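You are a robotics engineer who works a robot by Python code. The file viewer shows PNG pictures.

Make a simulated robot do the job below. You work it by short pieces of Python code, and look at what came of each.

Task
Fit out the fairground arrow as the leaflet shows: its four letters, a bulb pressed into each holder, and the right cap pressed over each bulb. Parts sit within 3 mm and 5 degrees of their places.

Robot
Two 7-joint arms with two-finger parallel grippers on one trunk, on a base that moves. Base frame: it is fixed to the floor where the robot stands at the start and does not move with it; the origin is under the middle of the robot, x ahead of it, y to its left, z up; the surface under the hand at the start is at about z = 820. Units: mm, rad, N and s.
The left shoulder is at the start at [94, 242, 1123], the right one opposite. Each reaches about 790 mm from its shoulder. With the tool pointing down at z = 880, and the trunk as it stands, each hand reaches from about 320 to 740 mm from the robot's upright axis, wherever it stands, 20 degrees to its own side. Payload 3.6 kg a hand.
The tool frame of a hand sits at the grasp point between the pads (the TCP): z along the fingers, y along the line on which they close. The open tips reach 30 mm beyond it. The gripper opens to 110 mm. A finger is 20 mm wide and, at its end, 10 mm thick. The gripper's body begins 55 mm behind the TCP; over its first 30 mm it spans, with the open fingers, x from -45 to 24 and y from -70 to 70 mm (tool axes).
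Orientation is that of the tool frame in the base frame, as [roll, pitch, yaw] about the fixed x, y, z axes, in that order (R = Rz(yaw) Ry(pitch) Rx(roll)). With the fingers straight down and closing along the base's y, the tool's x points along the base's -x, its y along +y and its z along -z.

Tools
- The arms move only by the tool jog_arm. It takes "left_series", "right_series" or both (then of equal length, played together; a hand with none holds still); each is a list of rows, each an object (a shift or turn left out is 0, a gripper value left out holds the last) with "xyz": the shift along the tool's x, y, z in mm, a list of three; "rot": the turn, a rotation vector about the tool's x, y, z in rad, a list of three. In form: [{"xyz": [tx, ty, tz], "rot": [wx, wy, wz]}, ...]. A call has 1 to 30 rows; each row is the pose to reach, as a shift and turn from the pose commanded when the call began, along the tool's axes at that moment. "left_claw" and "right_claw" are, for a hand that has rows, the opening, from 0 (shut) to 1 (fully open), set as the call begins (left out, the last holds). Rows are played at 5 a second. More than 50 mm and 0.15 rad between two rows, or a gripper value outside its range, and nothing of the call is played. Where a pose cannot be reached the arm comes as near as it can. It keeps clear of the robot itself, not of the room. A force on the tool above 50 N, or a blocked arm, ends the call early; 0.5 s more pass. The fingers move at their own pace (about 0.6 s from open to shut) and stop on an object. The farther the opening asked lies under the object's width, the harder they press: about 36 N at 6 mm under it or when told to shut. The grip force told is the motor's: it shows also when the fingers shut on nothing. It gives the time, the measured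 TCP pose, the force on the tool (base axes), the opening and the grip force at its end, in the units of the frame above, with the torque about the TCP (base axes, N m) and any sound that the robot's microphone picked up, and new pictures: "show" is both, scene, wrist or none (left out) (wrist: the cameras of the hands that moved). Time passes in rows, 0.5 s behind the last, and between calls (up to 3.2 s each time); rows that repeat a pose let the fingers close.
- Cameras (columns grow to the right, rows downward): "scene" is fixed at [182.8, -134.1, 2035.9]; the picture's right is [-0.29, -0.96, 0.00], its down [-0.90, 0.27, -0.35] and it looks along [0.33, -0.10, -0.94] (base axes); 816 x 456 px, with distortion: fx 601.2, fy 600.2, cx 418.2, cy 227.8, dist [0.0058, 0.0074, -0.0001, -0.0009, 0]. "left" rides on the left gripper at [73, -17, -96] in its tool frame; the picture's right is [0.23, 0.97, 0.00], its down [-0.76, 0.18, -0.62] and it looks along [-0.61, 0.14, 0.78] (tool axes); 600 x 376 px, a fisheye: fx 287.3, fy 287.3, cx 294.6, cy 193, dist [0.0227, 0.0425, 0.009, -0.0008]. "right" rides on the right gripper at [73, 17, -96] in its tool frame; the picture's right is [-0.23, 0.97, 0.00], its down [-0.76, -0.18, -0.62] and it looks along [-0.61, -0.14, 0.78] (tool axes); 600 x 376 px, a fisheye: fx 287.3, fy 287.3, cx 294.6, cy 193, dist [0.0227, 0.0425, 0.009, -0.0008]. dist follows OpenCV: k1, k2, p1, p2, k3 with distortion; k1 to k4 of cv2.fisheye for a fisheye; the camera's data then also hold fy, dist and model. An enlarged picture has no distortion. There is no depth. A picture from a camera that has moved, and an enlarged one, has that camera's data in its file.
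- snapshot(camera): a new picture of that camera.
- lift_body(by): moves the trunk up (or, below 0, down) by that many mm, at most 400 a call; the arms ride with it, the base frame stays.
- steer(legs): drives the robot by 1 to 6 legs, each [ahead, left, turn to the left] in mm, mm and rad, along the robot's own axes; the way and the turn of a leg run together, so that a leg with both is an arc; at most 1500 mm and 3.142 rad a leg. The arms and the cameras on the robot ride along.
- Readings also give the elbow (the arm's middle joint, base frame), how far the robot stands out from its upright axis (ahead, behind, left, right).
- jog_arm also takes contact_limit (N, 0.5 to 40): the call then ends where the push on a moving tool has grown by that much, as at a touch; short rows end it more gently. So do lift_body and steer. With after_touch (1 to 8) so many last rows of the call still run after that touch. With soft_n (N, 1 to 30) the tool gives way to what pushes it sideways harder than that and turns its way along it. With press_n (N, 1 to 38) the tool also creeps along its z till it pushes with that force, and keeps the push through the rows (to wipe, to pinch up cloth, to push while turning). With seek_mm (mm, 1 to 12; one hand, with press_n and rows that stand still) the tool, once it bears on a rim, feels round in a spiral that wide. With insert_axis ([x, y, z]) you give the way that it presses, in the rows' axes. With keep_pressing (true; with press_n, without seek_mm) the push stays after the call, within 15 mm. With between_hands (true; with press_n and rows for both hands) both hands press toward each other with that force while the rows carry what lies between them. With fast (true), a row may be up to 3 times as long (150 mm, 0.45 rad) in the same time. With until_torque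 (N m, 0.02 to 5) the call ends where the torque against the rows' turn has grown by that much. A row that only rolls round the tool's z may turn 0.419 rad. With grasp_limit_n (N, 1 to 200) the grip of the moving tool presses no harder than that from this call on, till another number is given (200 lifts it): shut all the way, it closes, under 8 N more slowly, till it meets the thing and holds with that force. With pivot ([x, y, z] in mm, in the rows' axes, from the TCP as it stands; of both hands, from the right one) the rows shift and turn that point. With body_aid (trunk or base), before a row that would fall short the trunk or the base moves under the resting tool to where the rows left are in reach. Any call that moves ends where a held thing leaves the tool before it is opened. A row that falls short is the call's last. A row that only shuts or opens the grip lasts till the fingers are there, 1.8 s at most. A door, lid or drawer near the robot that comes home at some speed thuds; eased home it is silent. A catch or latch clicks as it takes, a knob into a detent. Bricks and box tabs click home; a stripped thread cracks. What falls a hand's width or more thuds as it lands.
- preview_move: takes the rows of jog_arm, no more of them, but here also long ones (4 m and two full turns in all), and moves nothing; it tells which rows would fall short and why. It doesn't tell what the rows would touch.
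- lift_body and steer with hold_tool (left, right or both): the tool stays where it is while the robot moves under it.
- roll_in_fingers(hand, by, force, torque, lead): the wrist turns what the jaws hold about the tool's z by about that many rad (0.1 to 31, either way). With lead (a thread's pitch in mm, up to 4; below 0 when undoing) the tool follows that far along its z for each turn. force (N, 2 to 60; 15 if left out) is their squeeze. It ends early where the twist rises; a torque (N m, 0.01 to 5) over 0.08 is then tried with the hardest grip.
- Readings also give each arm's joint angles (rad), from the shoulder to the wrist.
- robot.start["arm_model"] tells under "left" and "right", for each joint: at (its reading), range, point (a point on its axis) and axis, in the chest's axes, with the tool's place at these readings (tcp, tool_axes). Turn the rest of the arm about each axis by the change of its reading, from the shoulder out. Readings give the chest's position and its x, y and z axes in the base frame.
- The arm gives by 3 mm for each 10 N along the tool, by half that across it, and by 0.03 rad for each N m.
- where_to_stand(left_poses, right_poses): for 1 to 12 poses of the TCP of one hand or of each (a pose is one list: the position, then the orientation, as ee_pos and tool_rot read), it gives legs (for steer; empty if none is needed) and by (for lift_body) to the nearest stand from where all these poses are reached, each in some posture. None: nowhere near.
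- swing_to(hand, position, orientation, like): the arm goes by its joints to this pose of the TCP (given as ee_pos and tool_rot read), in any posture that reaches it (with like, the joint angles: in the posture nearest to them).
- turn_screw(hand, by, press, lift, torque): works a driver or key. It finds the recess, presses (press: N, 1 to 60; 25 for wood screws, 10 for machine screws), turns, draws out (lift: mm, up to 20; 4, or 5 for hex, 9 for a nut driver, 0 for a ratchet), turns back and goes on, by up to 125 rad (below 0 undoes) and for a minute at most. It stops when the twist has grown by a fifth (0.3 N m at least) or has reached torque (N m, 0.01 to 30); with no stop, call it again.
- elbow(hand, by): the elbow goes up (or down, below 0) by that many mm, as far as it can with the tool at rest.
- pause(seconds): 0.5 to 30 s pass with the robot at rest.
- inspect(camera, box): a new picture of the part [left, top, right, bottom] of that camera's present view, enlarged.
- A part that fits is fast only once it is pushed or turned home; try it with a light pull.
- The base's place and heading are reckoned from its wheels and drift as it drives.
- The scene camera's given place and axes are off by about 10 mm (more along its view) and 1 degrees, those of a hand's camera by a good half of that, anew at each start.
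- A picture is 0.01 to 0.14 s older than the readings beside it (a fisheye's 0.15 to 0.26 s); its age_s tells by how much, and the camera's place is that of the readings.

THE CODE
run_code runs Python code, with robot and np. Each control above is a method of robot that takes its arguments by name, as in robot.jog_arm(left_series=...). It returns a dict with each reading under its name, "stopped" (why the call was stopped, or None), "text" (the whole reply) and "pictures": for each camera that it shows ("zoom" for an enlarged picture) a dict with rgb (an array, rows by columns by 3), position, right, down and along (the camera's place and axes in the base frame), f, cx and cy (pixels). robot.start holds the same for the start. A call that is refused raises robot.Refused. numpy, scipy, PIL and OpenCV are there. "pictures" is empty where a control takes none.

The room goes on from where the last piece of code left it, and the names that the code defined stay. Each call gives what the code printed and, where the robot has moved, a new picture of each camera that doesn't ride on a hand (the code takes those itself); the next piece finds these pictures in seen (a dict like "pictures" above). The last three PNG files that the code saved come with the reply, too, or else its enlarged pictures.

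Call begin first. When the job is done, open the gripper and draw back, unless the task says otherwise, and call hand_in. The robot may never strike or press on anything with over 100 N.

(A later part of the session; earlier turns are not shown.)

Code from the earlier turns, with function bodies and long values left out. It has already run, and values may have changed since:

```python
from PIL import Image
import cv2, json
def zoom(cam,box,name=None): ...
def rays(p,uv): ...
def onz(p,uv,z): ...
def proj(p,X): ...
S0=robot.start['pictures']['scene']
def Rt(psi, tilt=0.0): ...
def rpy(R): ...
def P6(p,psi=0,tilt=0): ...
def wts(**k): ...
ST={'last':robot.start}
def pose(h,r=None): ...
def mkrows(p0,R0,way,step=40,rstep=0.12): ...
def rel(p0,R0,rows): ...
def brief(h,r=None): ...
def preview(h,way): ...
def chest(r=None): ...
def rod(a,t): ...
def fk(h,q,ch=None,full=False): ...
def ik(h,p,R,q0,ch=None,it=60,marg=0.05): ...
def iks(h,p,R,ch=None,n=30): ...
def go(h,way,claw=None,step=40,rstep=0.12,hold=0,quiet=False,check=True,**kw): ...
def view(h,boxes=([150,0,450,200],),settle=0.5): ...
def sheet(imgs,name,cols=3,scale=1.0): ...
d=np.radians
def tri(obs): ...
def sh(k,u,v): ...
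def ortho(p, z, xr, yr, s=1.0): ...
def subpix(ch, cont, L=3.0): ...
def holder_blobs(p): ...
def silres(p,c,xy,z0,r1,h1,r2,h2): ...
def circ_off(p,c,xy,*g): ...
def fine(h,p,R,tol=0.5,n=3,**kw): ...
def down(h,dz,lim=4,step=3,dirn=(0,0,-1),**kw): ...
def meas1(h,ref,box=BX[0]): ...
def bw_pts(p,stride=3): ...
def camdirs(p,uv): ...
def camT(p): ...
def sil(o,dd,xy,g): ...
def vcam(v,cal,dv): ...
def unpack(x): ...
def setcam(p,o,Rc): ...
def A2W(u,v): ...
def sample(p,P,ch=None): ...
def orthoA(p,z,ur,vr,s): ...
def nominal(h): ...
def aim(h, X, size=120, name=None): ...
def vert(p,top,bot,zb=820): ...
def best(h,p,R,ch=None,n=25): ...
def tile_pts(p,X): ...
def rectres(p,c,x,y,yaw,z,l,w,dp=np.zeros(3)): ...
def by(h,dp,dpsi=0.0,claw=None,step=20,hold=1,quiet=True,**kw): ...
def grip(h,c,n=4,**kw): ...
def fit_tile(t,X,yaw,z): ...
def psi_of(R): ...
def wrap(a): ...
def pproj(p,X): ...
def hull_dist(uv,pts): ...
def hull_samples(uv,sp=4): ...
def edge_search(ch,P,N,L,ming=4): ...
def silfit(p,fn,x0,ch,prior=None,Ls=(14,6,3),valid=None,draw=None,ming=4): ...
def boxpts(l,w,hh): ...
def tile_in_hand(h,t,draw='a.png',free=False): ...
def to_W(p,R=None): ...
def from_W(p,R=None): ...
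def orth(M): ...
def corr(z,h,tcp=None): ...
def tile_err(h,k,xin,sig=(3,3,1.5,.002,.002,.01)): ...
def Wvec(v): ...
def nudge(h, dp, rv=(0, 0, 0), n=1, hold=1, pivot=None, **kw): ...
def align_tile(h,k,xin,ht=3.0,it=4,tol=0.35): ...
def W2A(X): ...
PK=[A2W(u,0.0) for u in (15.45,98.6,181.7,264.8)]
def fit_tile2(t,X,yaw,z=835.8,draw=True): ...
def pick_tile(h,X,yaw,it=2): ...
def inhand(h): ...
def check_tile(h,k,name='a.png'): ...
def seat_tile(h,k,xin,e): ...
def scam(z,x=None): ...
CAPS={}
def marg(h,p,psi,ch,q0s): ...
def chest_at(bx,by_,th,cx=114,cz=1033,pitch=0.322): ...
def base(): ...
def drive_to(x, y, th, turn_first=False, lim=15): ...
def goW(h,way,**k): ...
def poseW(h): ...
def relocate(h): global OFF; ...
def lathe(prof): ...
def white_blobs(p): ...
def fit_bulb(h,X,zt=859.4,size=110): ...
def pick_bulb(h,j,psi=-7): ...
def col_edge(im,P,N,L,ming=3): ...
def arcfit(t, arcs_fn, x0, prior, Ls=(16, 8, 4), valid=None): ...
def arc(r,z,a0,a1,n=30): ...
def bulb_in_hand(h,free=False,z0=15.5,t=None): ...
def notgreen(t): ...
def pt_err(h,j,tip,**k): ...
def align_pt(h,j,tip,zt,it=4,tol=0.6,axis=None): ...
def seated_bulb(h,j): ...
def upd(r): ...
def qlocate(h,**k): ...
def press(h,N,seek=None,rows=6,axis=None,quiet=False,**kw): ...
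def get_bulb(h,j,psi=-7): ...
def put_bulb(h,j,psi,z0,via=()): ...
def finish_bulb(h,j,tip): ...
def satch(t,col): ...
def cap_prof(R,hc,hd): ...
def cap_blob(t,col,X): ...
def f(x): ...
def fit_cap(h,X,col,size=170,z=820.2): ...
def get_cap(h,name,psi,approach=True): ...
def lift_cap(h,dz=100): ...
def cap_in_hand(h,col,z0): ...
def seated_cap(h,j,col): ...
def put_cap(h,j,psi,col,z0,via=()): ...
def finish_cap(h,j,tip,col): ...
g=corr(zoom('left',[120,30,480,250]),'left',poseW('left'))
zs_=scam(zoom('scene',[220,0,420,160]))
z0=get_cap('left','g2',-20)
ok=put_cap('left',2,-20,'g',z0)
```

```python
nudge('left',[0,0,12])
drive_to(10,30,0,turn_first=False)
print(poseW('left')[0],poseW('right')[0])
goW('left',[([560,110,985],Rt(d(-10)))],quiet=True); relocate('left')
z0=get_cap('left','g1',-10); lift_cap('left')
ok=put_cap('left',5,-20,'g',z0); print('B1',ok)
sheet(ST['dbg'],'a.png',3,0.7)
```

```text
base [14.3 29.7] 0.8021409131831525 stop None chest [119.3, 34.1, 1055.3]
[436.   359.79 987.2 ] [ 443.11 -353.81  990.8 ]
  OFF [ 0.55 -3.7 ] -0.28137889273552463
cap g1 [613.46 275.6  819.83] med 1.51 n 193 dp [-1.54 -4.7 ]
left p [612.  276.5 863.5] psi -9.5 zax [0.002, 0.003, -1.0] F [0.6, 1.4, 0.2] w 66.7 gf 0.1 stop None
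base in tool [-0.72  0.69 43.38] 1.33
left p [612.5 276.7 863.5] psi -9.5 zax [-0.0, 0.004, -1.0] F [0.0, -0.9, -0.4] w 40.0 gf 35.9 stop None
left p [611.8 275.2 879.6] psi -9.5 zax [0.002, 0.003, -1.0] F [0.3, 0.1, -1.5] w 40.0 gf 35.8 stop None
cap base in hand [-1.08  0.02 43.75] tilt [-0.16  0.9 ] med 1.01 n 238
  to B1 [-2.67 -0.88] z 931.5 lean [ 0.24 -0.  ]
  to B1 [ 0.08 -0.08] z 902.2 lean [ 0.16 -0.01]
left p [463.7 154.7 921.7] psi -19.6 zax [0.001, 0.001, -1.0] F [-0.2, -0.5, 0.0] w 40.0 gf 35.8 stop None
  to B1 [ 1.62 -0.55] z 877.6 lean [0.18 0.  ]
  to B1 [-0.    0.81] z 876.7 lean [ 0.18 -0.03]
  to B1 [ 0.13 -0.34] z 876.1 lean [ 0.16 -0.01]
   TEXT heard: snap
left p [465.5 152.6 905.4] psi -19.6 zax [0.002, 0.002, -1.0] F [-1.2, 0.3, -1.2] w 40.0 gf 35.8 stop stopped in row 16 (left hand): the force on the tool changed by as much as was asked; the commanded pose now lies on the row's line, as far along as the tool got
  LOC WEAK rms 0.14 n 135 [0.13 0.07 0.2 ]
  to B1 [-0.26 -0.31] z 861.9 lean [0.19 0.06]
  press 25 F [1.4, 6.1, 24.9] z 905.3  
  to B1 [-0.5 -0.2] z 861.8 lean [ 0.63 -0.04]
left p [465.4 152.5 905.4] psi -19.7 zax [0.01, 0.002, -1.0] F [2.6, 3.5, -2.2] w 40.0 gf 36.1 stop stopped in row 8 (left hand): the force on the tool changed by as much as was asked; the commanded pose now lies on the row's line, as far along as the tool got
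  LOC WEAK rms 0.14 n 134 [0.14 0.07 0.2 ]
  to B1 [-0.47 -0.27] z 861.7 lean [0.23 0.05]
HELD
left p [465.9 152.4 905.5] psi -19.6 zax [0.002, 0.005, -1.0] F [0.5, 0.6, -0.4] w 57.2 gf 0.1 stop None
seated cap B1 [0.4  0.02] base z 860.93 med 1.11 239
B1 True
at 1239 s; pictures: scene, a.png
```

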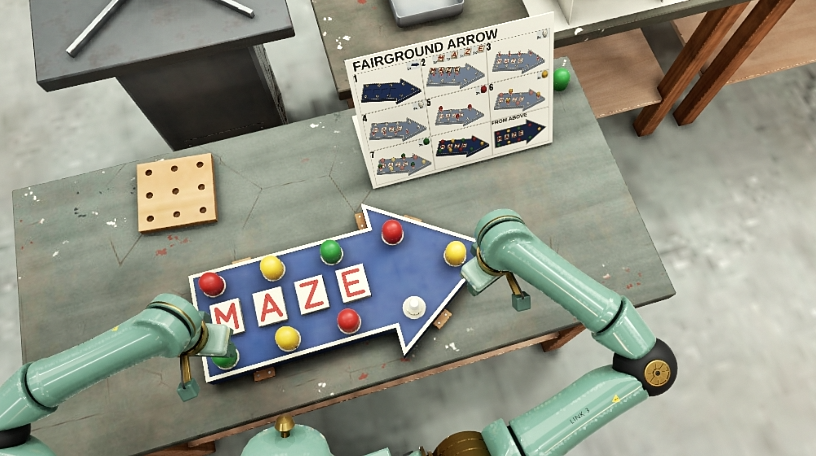

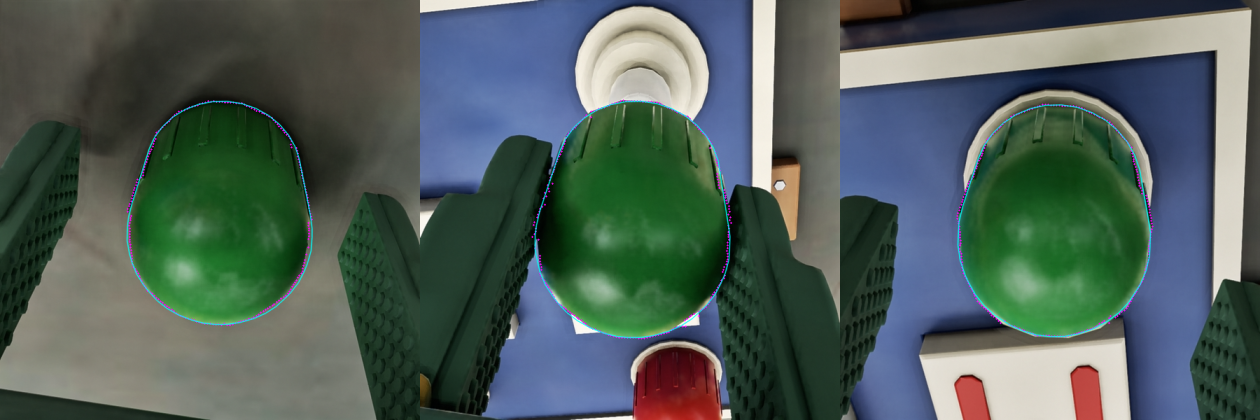

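```python
goW('left',[([470,380,990],Rt(d(-20)))],quiet=True)
for p,psi,tl in [([330,-560,990],-80,10),([380,-560,990],-70,0)]:
    try: goW('right',(p,Rt(d(psi),d(tl))),claw=1); break
    except RuntimeError as e: print(str(e)[:200])
upd(robot.pause(seconds=.5))
f=corr(robot.snapshot(camera='right')['pictures']['right'],'right',poseW('right')); im=f['rgb'].copy()
for yy in (-400,-600):
    a=np.linspace(0,2*np.pi,40); uv=proj(f,np.c_[45+290*np.cos(a),yy+290*np.sin(a),0*a]); cv2.polylines(im,[uv.astype(np.int32)],True,(255,0,0),1)
sheet([im],'a.png',1,1.8)
G3=CAPS['g3']; print(G3)
ch=chest_at(45,-600,d(45),cx=106,cz=1052,pitch=0.3)
for z in (861,920,975):
    q,e=ik('right',np.r_[G3,z],Rt(d(90),d(15)),[2.0,1.0,-1.6,0.9,2.2,-2.0,0.0],ch,it=200); print(z,q,e,fk('right',q,ch,True)[2][[3,5]])
```

```text
right p [ 331.2 -553.3  991.4] psi -79.6 zax [0.038, -0.169, -0.985] F [-0.3, -1.0, -0.3] w 110.1 gf 0.0 stop None
[ 872.88 -709.5 ]
861 [ 1.82  1.31 -1.49  0.82  2.37 -1.82 -0.72] 4.109826077383339e-05 [[ 588.65 -813.87 1042.81]
 [ 872.84 -758.76 1044.51]]
920 [ 1.97  1.29 -1.47  0.79  2.38 -2.03 -0.59] 3.1598041961062105e-05 [[ 590.79 -808.32 1061.18]
 [ 872.84 -758.77 1103.51]]
975 [ 2.12  1.22 -1.46  0.69  2.42 -2.25 -0.48] 8.204744376899358e-05 [[ 595.35 -792.3  1083.13]
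 [ 872.83 -758.77 1158.5 ]]
at 1245 s; pictures: scene, a.png
```

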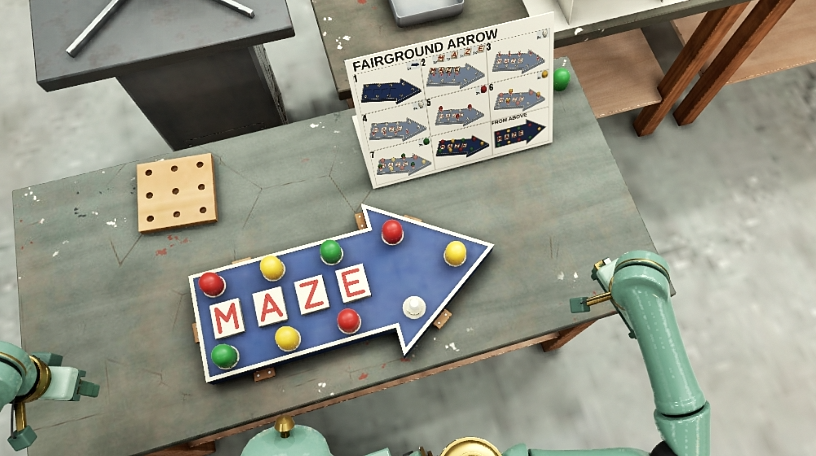

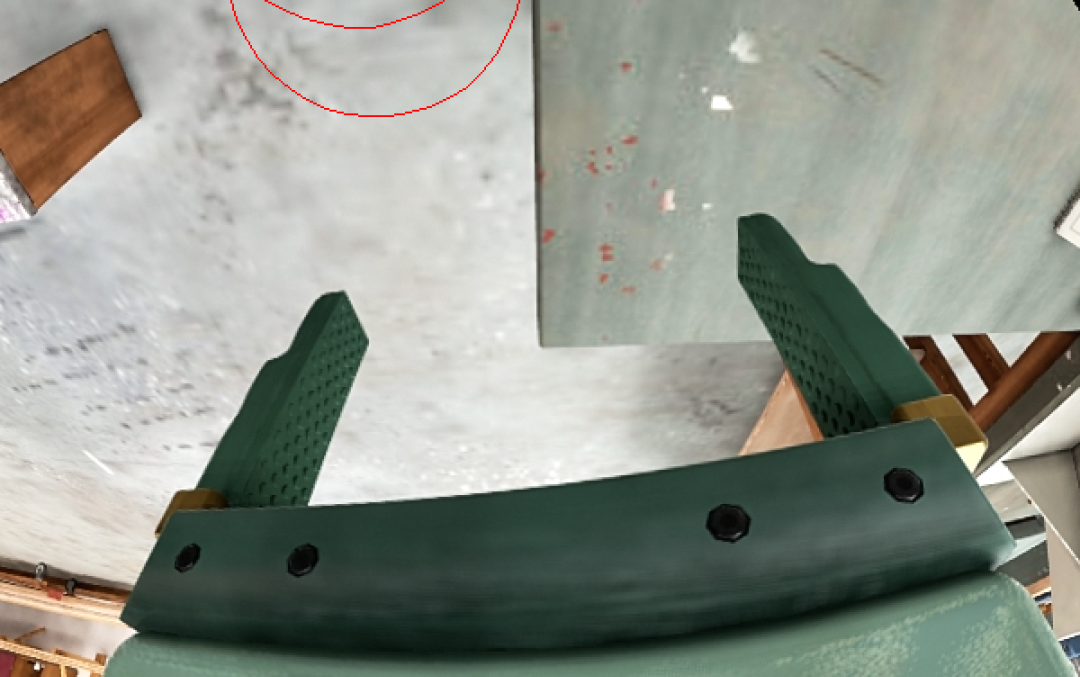

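```python
f1=f
drive_to(45,-200,0)
upd(robot.pause(seconds=.5))
f2=corr(robot.snapshot(camera='right')['pictures']['right'],'right',poseW('right'))
z2=corr(zoom('right',[0,0,300,150]),'right',poseW('right'))
sheet([cv2.resize(f1['rgb'],None,fx=1.3,fy=1.3),cv2.resize(f2['rgb'],None,fx=1.3,fy=1.3)],'a.png',2); Image.fromarray(z2['rgb']).save('b.png')
for z in (0,200,450): print(z,onz(f1,np.array([(141,116),(106,29)])/1.8,z))
```

```text
base [  43.5 -194.2] 0.8021409131831525 stop None chest [150.2, -193.6, 1053.8]
0 [[-573.47 -782.06    0.  ]
 [-564.35 -569.72    0.  ]]
200 [[-404.73 -723.8   200.  ]
 [-397.32 -551.22  200.  ]]
450 [[-193.81 -650.97  450.  ]
 [-188.53 -528.09  450.  ]]
at 1251 s; pictures: scene, a.png, b.png
```

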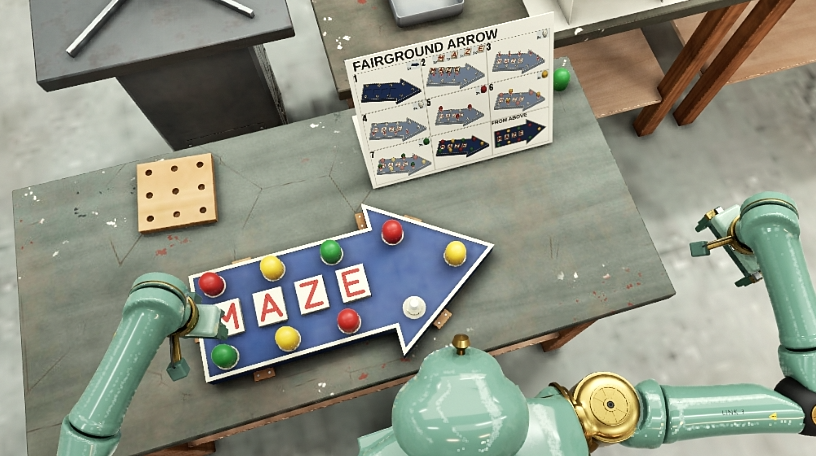

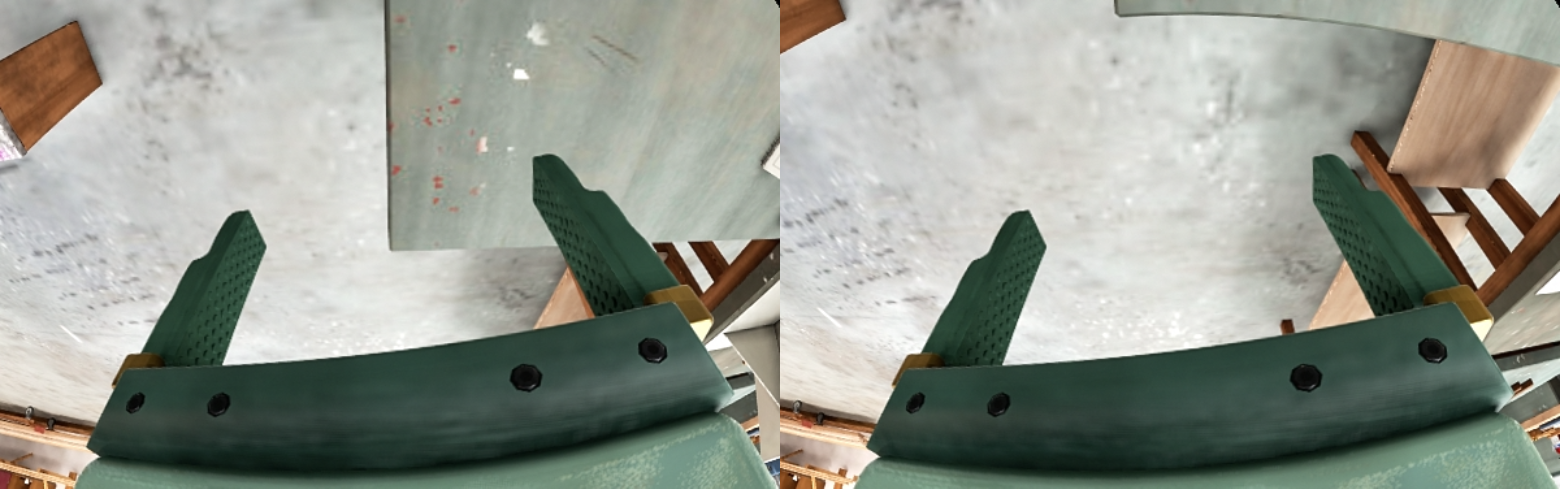

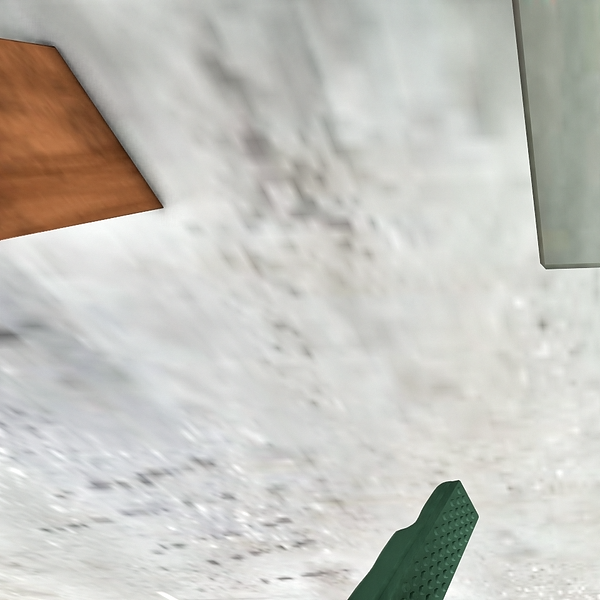

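```python
print(tri([(f1,np.array((141,116))/1.8),(z2,(163,208))]))
goW('right',[([440,-720,990],Rt(d(0)))],quiet=True)
drive_to(45,-600,d(45))
print(poseW('left')[0],poseW('right')[0])
goW('right',[([700,-760,975],Rt(d(90),d(15)))],claw=0.6)
goW('right',[([870,-770,965],Rt(d(90),d(15)))],step=20); upd(robot.pause(seconds=.5))
g=corr(zoom('right',[120,30,480,250]),'right',poseW('right'))
zs_=scam(zoom('scene',[480,0,680,160]))
Image.fromarray(g['rgb']).save('a.png'); Image.fromarray(zs_['rgb']).save('b.png'); print(ST['last']['right_elbow'],ST['last']['right_joint angles'])
```

```text
(array([-586.86, -786.64,  -15.52]), [0.2, 0.2])
base [  43.8 -604.9] 45.77932783095278 stop None chest [121.4, -529.6, 1053.5]
[118.67 -40.68 987.7 ] [ 693.64 -699.91  988.9 ]
right p [ 703.1 -751.8  976.6] psi 90.4 zax [-0.001, 0.258, -0.966] F [0.4, 0.5, -0.3] w 66.3 gf 0.1 stop None
right p [ 872.4 -763.7  964.8] psi 90.2 zax [-0.004, 0.261, -0.965] F [-0.2, -0.1, 1.1] w 66.3 gf 0.1 stop None
[593.2, -808.5, 1067.1] [1.953, 1.283, -1.108, 0.644, 2.307, -2.384, -0.503]
at 1273 s; pictures: scene, a.png, b.png
```

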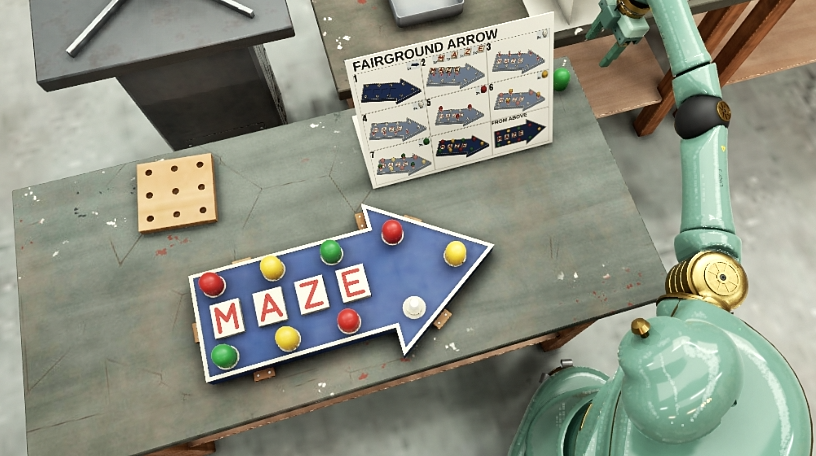

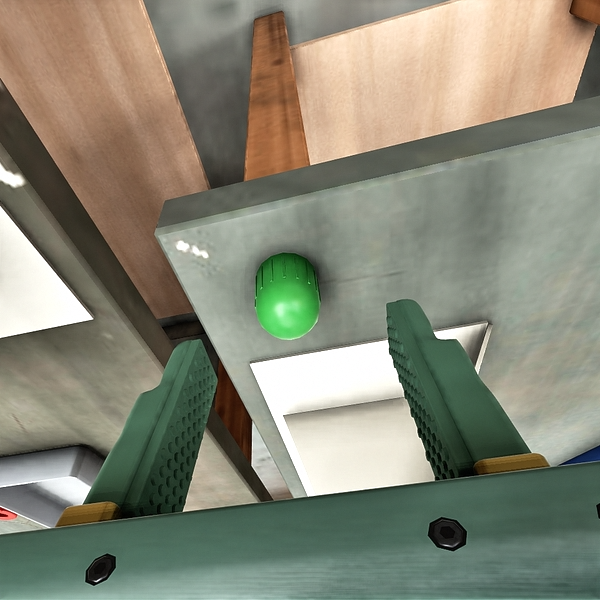

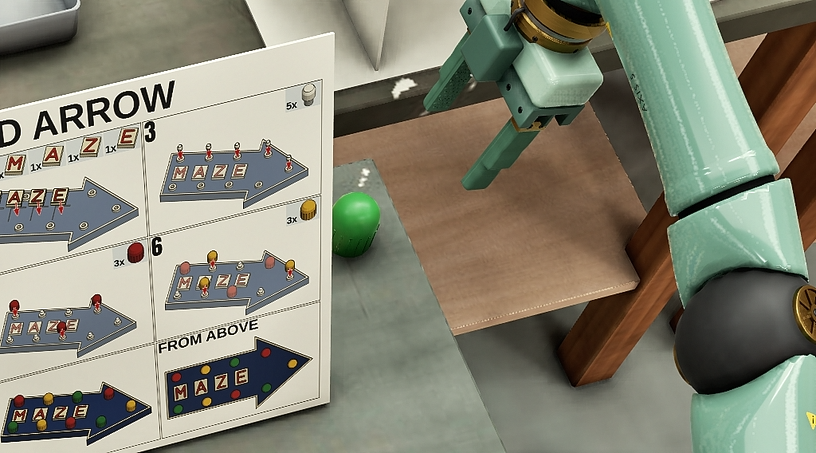

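```python
X=from_W(np.r_[onz(g,(287,297),844)[:2],0]); print(X, from_W(onz(g,(250,362),823)),from_W(onz(g,(489,321),823)))
x,e,n,t=fit_cap('right',X,'g',140); print(x,e,n)
RG=Rt(psi_of(pose('right')[1]),d(15)); zax=RG[:,2]
tgt=np.r_[x[:2],841]-21*zax; print(tgt)
go('right',[(tgt+[0,-25,60],RG)],step=15,hold=1)
r=go('right',[(tgt+[0,0,45],RG)],step=8,hold=1,contact_limit=4); assert not r['stopped']
upd(robot.pause(seconds=.5)); x,e,n,t=fit_cap('right',x,'g',170); print(x,e,n)
tgt=np.r_[x[:2],841]-21*zax; p,R=pose('right'); print(tgt-p); assert np.linalg.norm((tgt-p)[:2])<8
nudge('right',np.r_[(tgt-p)[:2],0])
r=down('right',p[2]-tgt[2],lim=4,step=3); assert not r['stopped']
upd(robot.pause(seconds=.5)); x,e,n,t2=fit_cap('right',x,'g',200); p,R=pose('right'); print('grip point in tool',R.T@(np.r_[x[:2],841]-p),e)
sheet([t['dbg'],t2['dbg']],'a.png',2); zoom('scene',[480,0,680,160],'b.png');
```

```text
[ 883.09 -706.05    0.  ] [ 929.65 -631.83  823.  ] [ 742.44 -630.58  823.  ]
[ 883.76 -701.24  820.  ] 0.9865196840125989 182
[ 883.76 -706.68  861.28]
right p [ 883.  -732.2  919.8] psi 90.0 zax [-0.0, 0.264, -0.965] F [0.1, -0.4, 0.5] w 66.3 gf 0.1 stop None
right p [ 885.5 -705.4  905.8] psi 90.1 zax [-0.004, 0.256, -0.967] F [-0.1, 0.6, 0.1] w 66.3 gf 0.0 stop None
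[ 884.16 -699.46  819.75] 1.0429109263272096 218
[ -1.33   0.31 -44.72]
right p [ 883.6 -705.4  861.1] psi 90.2 zax [-0.002, 0.256, -0.967] F [-0.4, 0.2, -0.2] w 66.3 gf 0.1 stop None
grip point in tool [ 0.6   0.18 20.84] 1.1751318878957022
at 1281 s; pictures: scene, a.png, b.png
```

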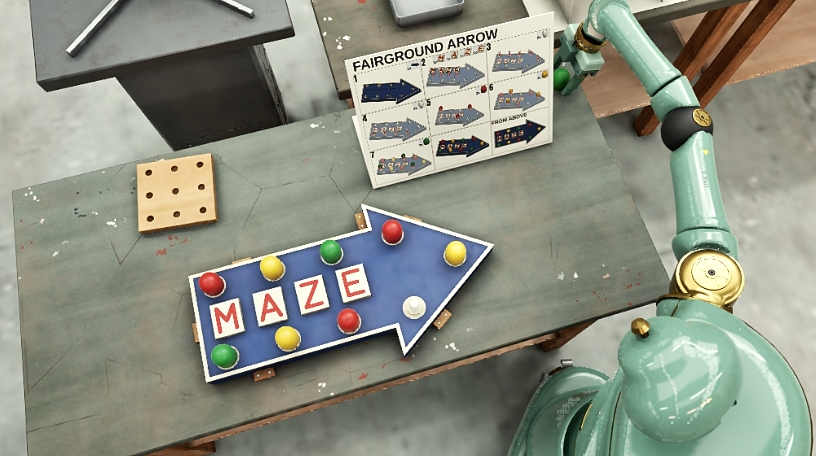

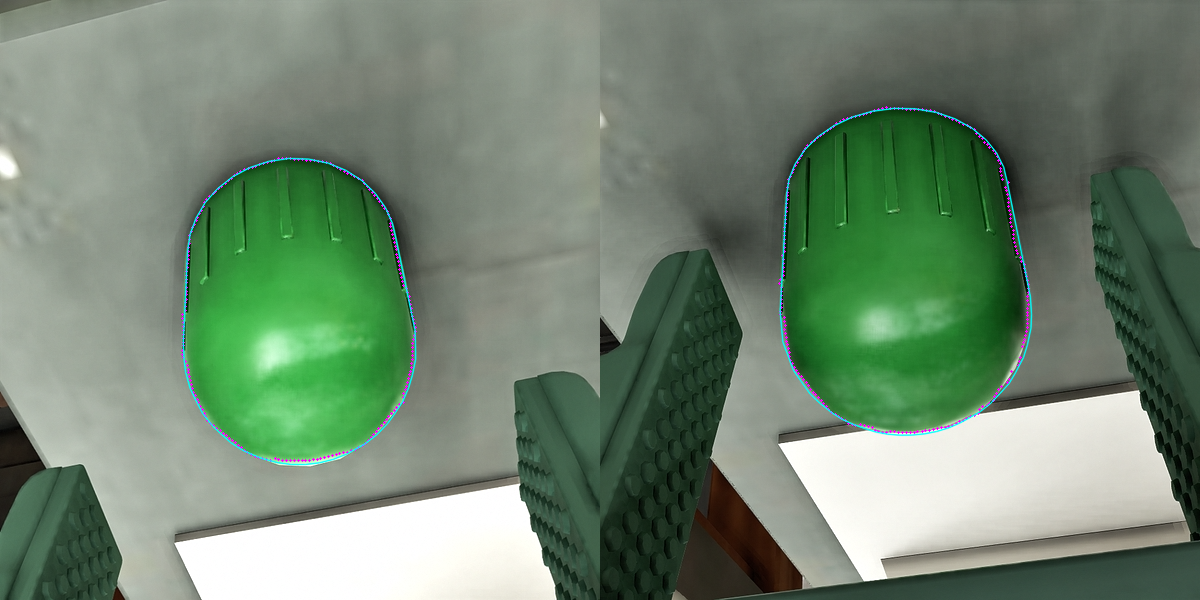

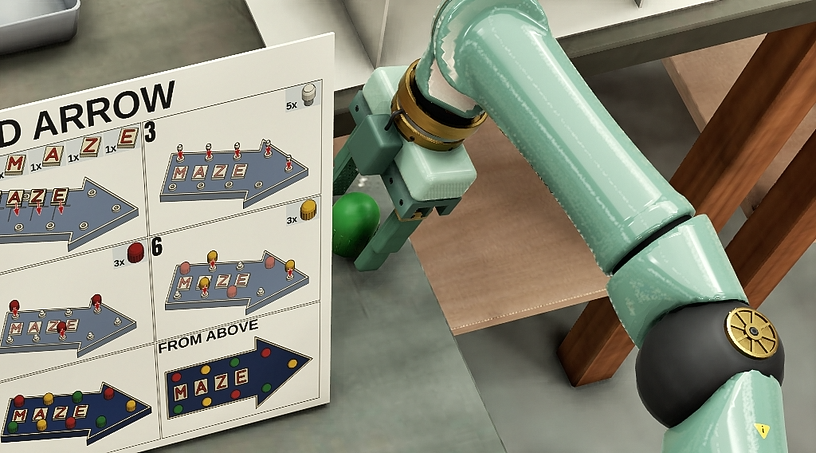

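```python
r=grip('right',0.0,5); assert 36<r['right_grip_width']<43
r=down('right',15,lim=8,step=3,dirn=(0,0,1)); assert not r['stopped']
p,R=pose('right')
go('right',[(p+[0,-10,30],R),(np.array([680,-715,915]),R),(np.array([605,-540,915]),R),(np.array([605,-540,873]),R)],step=20,hold=1)
r=down('right',18,lim=3,step=1.2)
assert r['stopped']
p,R=pose('right'); CAPS['g3']=to_W(p+21*R[:,2])[:2]
grip('right',0.6); nudge('right',[0,0,30],n=4); nudge('right',[0,0,40],n=3)
upd(robot.pause(seconds=.5)); x,e,n,t=fit_cap('right',from_W(np.r_[CAPS['g3'],0]),'g'); print(x,e); Image.fromarray(t['dbg']).save('a.png')
```

```text
right p [ 884.8 -704.5  862.7] psi 90.2 zax [-0.003, 0.26, -0.966] F [-0.6, -0.8, -0.5] w 38.5 gf 35.8 stop None
right p [ 882.7 -705.1  876.7] psi 90.1 zax [-0.001, 0.26, -0.966] F [0.1, 0.1, 0.2] w 38.5 gf 36.2 stop None
right p [ 605.7 -539.9  872.8] psi 90.1 zax [-0.003, 0.26, -0.966] F [-0.2, -1.4, -0.8] w 38.5 gf 36.0 stop None
right p [ 605.7 -540.2  864.3] psi 90.2 zax [-0.003, 0.26, -0.966] F [0.7, -0.2, 0.9] w 38.5 gf 36.3 stop stopped in row 11 (right hand): the force on the tool changed by as much as was asked; the commanded pose now lies on the row's line, as far along as the tool got
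right p [ 605.7 -539.8  862.5] psi 90.2 zax [-0.003, 0.258, -0.966] F [-0.6, -0.5, 0.2] w 66.4 gf 0.0 stop None
[ 604.68 -533.86  819.82] 1.0981115293815833
at 1296 s; pictures: scene, a.png
```

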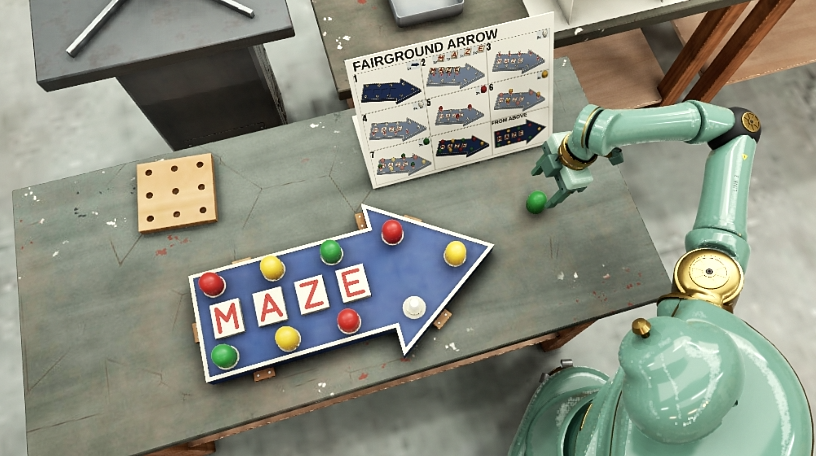

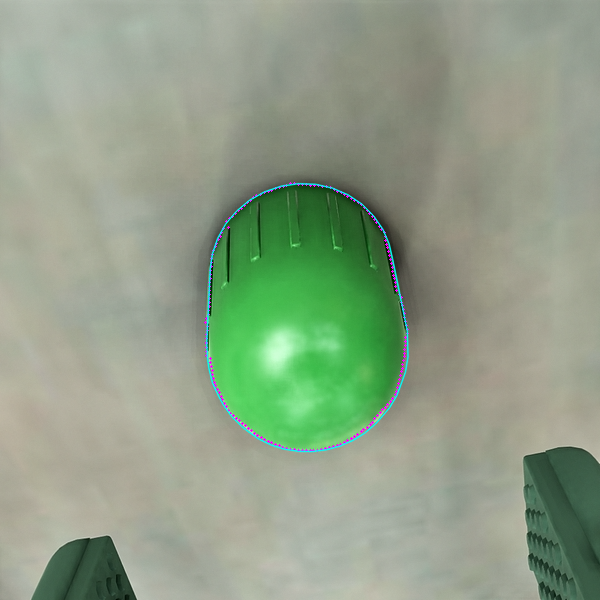

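```python
xg=x.copy()
goW('right',[([590,-520,980],Rt(d(80))),([500,-210,985],Rt(d(70)))],quiet=True); relocate('right')
CAPS['g3']=to_W(xg)[:2]
z0=get_cap('right','g3',70); lift_cap('right')
ok=put_cap('right',8,60,'g',z0,via=[([480,-420,980],Rt(d(65)))]); print('B4',ok)
sheet(ST['dbg'],'a.png',3,0.7)
```

```text
OFF [ 3.17 -1.8 ] -0.7564514732986684
cap g3 [ 605.05 -535.62  819.83] med 1.39 n 185 dp [ 1.35 -4.42]
right p [ 606.3 -534.4  859. ] psi 70.4 zax [-0.007, 0.003, -1.0] F [-0.6, -0.1, -0.3] w 66.4 gf 0.1 stop None
base in tool [ 0.9   0.15 39.75] 1.23
right p [ 606.4 -533.7  860.1] psi 70.4 zax [-0.008, -0.0, -1.0] F [-1.0, 0.0, 0.0] w 39.3 gf 36.0 stop None
right p [ 607.1 -534.3  875.1] psi 70.4 zax [-0.008, -0.0, -1.0] F [-0.3, 0.3, -0.4] w 39.3 gf 35.8 stop None
cap base in hand [ 0.6  -0.16 40.55] tilt [0.21 0.29] med 0.93 n 239
  to B4 [3.2  0.99] z 929.2 lean [ 0.27 -0.15]
  to B4 [-1.9  -0.53] z 906.0 lean [ 0.09 -0.1 ]
  to B4 [-0.15 -1.1 ] z 903.0 lean [ 0.2  -0.04]
right p [ 452.  -213.5  920.5] psi 60.9 zax [0.006, -0.001, -1.0] F [0.7, 0.5, -0.1] w 39.3 gf 35.8 stop None
  to B4 [0.74 0.93] z 879.2 lean [ 0.3  -0.08]
  to B4 [-0.08 -0.93] z 877.3 lean [ 0.29 -0.03]
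  to B4 [-0.35 -0.05] z 876.8 lean [ 0.36 -0.01]
   TEXT heard: snap
right p [ 454.5 -212.5  902.9] psi 60.8 zax [-0.004, 0.0, -1.0] F [-2.9, -0.6, 1.3] w 39.3 gf 35.3 stop stopped in row 16 (right hand): the force on the tool changed by as much as was asked; the commanded pose now lies on the row's line, as far along as the tool got
  to B4 [0.1  0.09] z 862.4 lean [-0.18  0.12]
  press 25 F [-2.8, -0.1, 24.6] z 902.8  
  to B4 [-0.    0.07] z 862.4 lean [-0.02  0.34]
right p [ 454.5 -212.5  902.9] psi 61.2 zax [-0.0, 0.003, -1.0] F [-2.7, 2.6, -0.4] w 39.3 gf 35.7 stop stopped in row 8 (right hand): the force on the tool changed by as much as was asked; the commanded pose now lies on the row's line, as far along as the tool got
  to B4 [-0.01  0.03] z 862.3 lean [0.   0.15]
HELD
right p [ 454.8 -212.6  903.1] psi 61.1 zax [0.008, 0.0, -1.0] F [0.5, 0.1, 0.6] w 57.5 gf 0.1 stop None
seated cap B4 [-0.08  0.14] base z 862.05 med 0.77 238
B4 True
at 1345 s; pictures: scene, a.png
```

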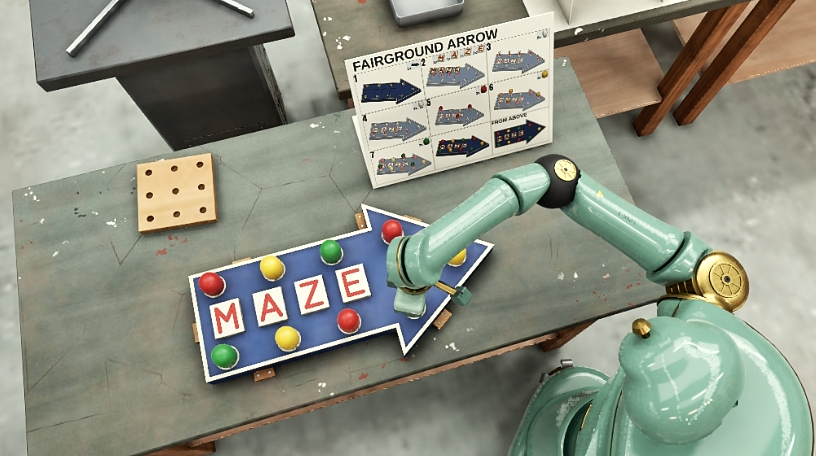

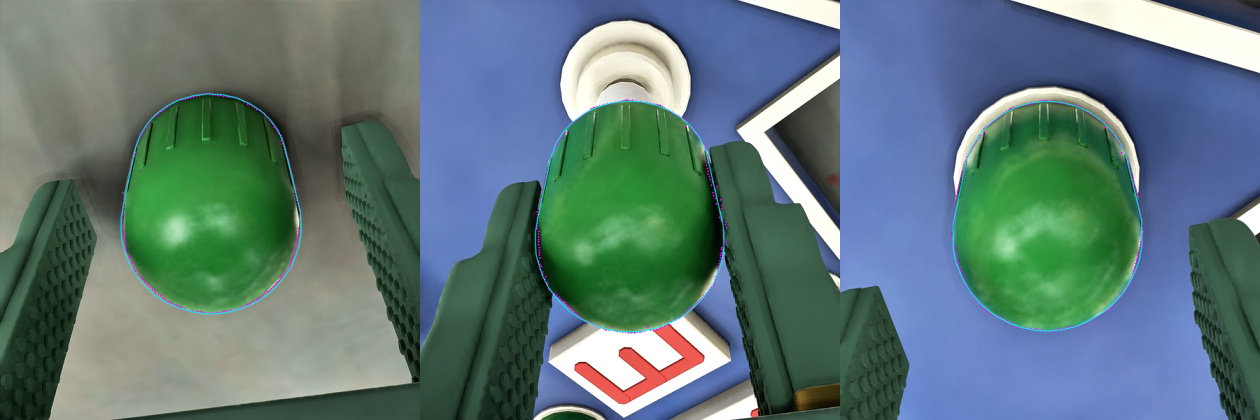

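```python
goW('right',[([470,-300,1000],Rt(d(50)))],quiet=True,claw=1)
drive_to(0,-60,0,turn_first=True)
print(poseW('left')[0],poseW('right')[0])
goW('left',[([470,360,1000],Rt(d(-20)))],quiet=True,claw=1)
goW('right',[([570,-100,990],Rt(0))],quiet=True); relocate('right')
ims=[]
for k in (3,2,1,0):
    goW('right',[(np.r_[PK[k]+[35,-5 if k else -35],975],Rt(0))],quiet=True)
    check_tile('right',k,'t%d.png'%k); ims.append(np.array(Image.open('t%d.png'%k))[::-1,::-1])
sheet(ims[::-1],'a.png',4,0.55)
```

```text
base [ 10.9 -38.4] -1.0313240312354817 stop None chest [121.1, -38.7, 1052.6]
[480.97 297.42 986.2 ] [ 535.45 -135.94  998.2 ]
  OFF [ 1.48 -0.68] -0.5468655712509282
tile 3 off [ 0.28 -0.72] top z 870.5 rot [-0.35  0.65 -0.08] rms 0.18
tile 2 off [ 0.03 -0.18] top z 870.6 rot [ 0.21 -0.19  0.11] rms 0.19
tile 1 off [-0.4   0.24] top z 870.4 rot [ 0.22  0.23 -0.28] rms 0.17
Traceback (most recent call last):
  File "code96", line 9, in <module>
    goW('right',[(np.r_[PK[k]+[35,-5 if k else -35],975],Rt(0))],quiet=True)
    ~~~^^^^^^^^^^^^^^^^^^^^^^^^^^^^^^^^^^^^^^^^^^^^^^^^^^^^^^^^^^^^^^^^^^^^^
  File "code55", line 15, in goW
    return go(h,[from_W(p,R) for p,R in way],**k)
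  File "code10", line 9, in go
    raise RuntimeError('PREVIEW: '+t)
RuntimeError: PREVIEW: right hand would fall short: row 2 (row 2: joint 2 at its end (1 is at the shoulder); short by 5.0 mm and 0.0 rad; the last pose is in reach with the trunk moved by -50.0 mm; with body_aid the robot looks for a place from which the rows are in reach)
at 1371 s; pictures: scene, t3.png, t2.png, t1.png
```

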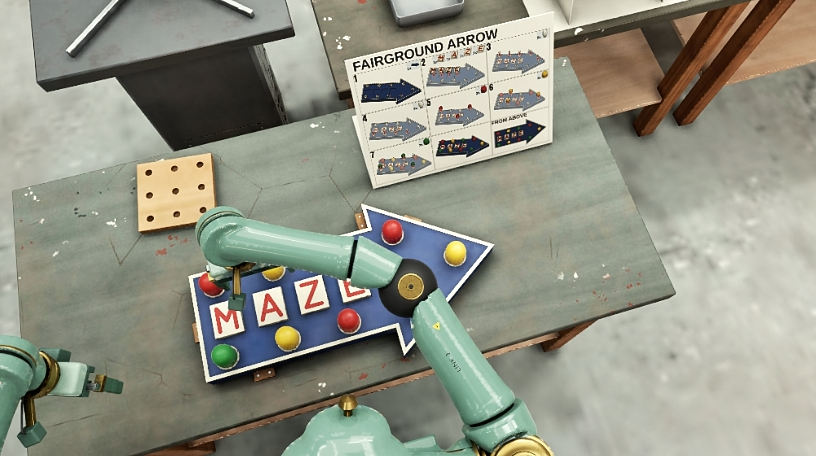

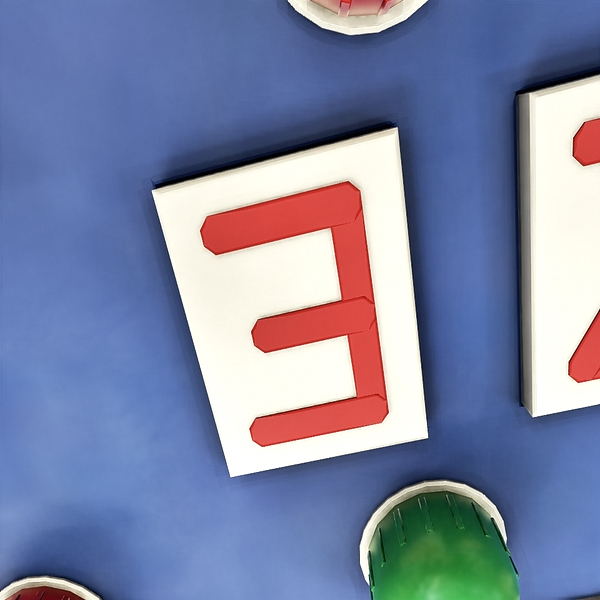

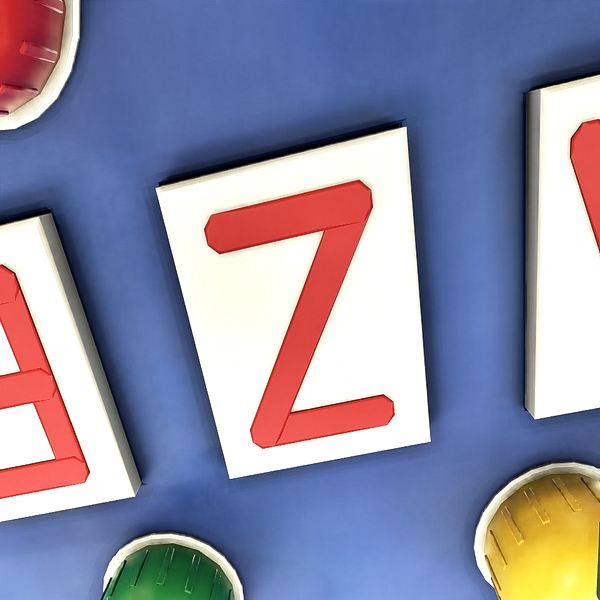

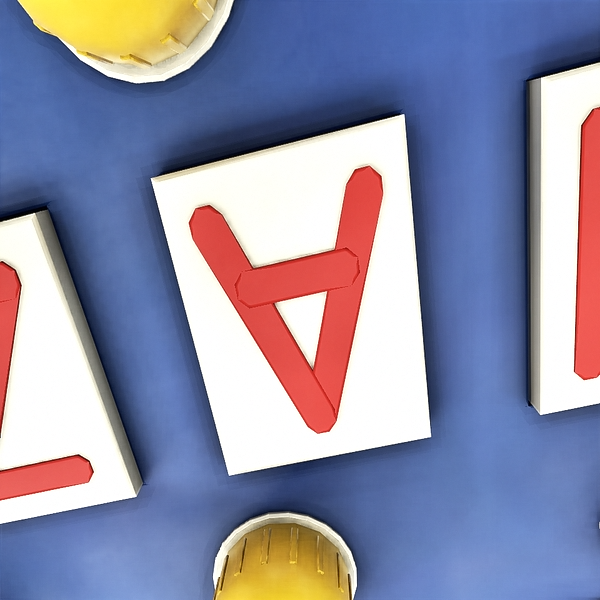

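```python
goW('right',[([540,-250,1000],Rt(d(10))),([430,-560,1000],Rt(d(10)))],quiet=True)
goW('left',[(np.r_[PK[0]+[35,10],980],Rt(0))],quiet=True)
check_tile('left',0,'t0.png')
goW('left',[([440,400,1000],Rt(d(-20)))],quiet=True)
upd(robot.pause(seconds=1)); brief('left'); brief('right')
zf=zoom('scene',[170,190,510,390],'a.png')
S2=robot.snapshot(camera='scene')['pictures']['scene']
Image.fromarray(cv2.addWeighted(S2['rgb'],0.5,S0['rgb'],0.5,0)).save('b.png')
```

```text
tile 0 off [0.28 0.98] top z 870.2 rot [-0.05  2.21 -0.04] rms 0.13
left p [ 434.8  400.5 1000.6] psi -19.3 zax [0.001, 0.0, -1.0] F [0.1, 0.1, 1.4] w 110.0 gf 0.0 stop None
right p [ 432.3 -554.2  998. ] psi 10.5 zax [0.004, 0.003, -1.0] F [0.6, -0.5, 0.0] w 109.7 gf 0.1 stop None
at 1381 s; pictures: scene, t0.png, a.png, b.png
```

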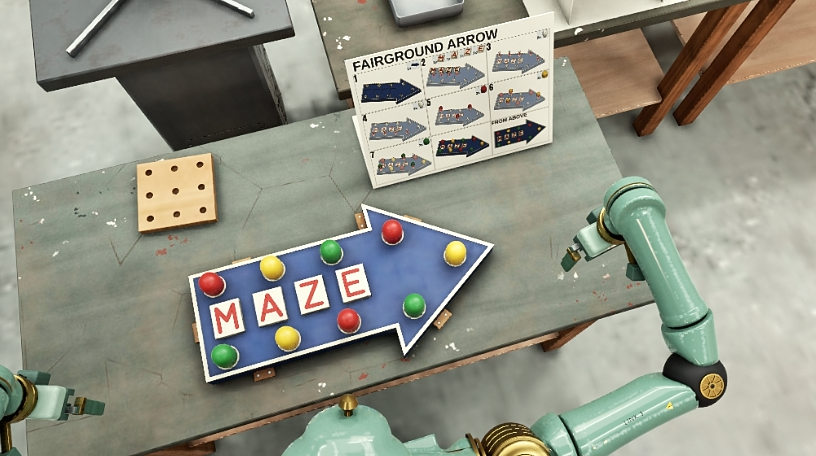

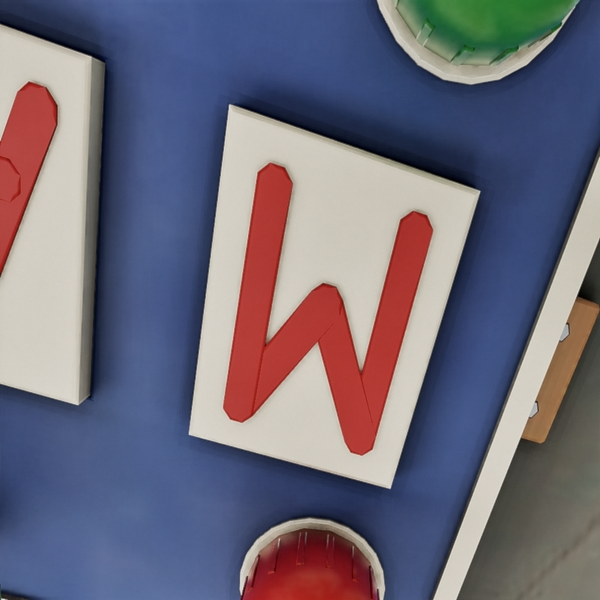

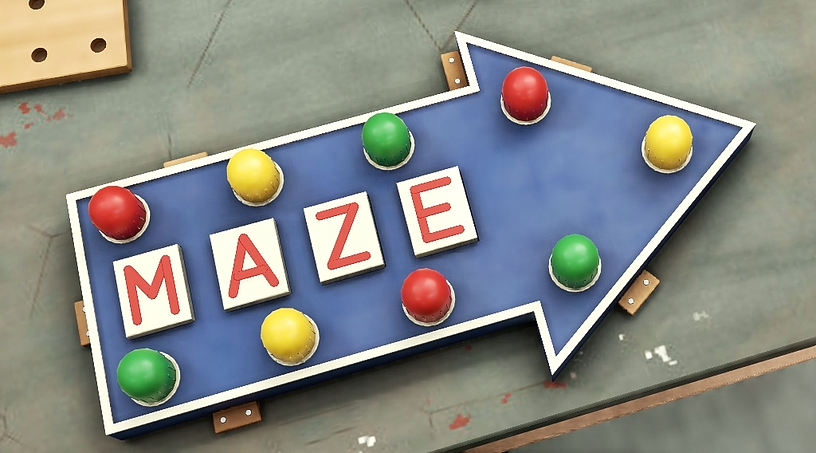

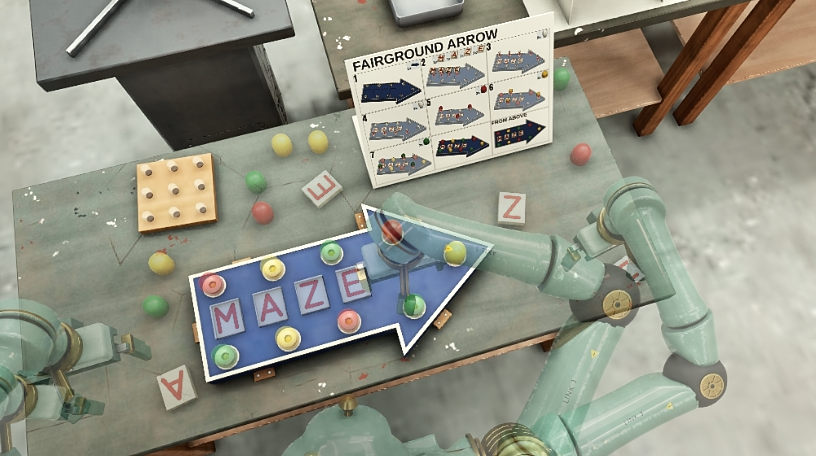

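Request:
hand_in()

```text
Handed in.
```

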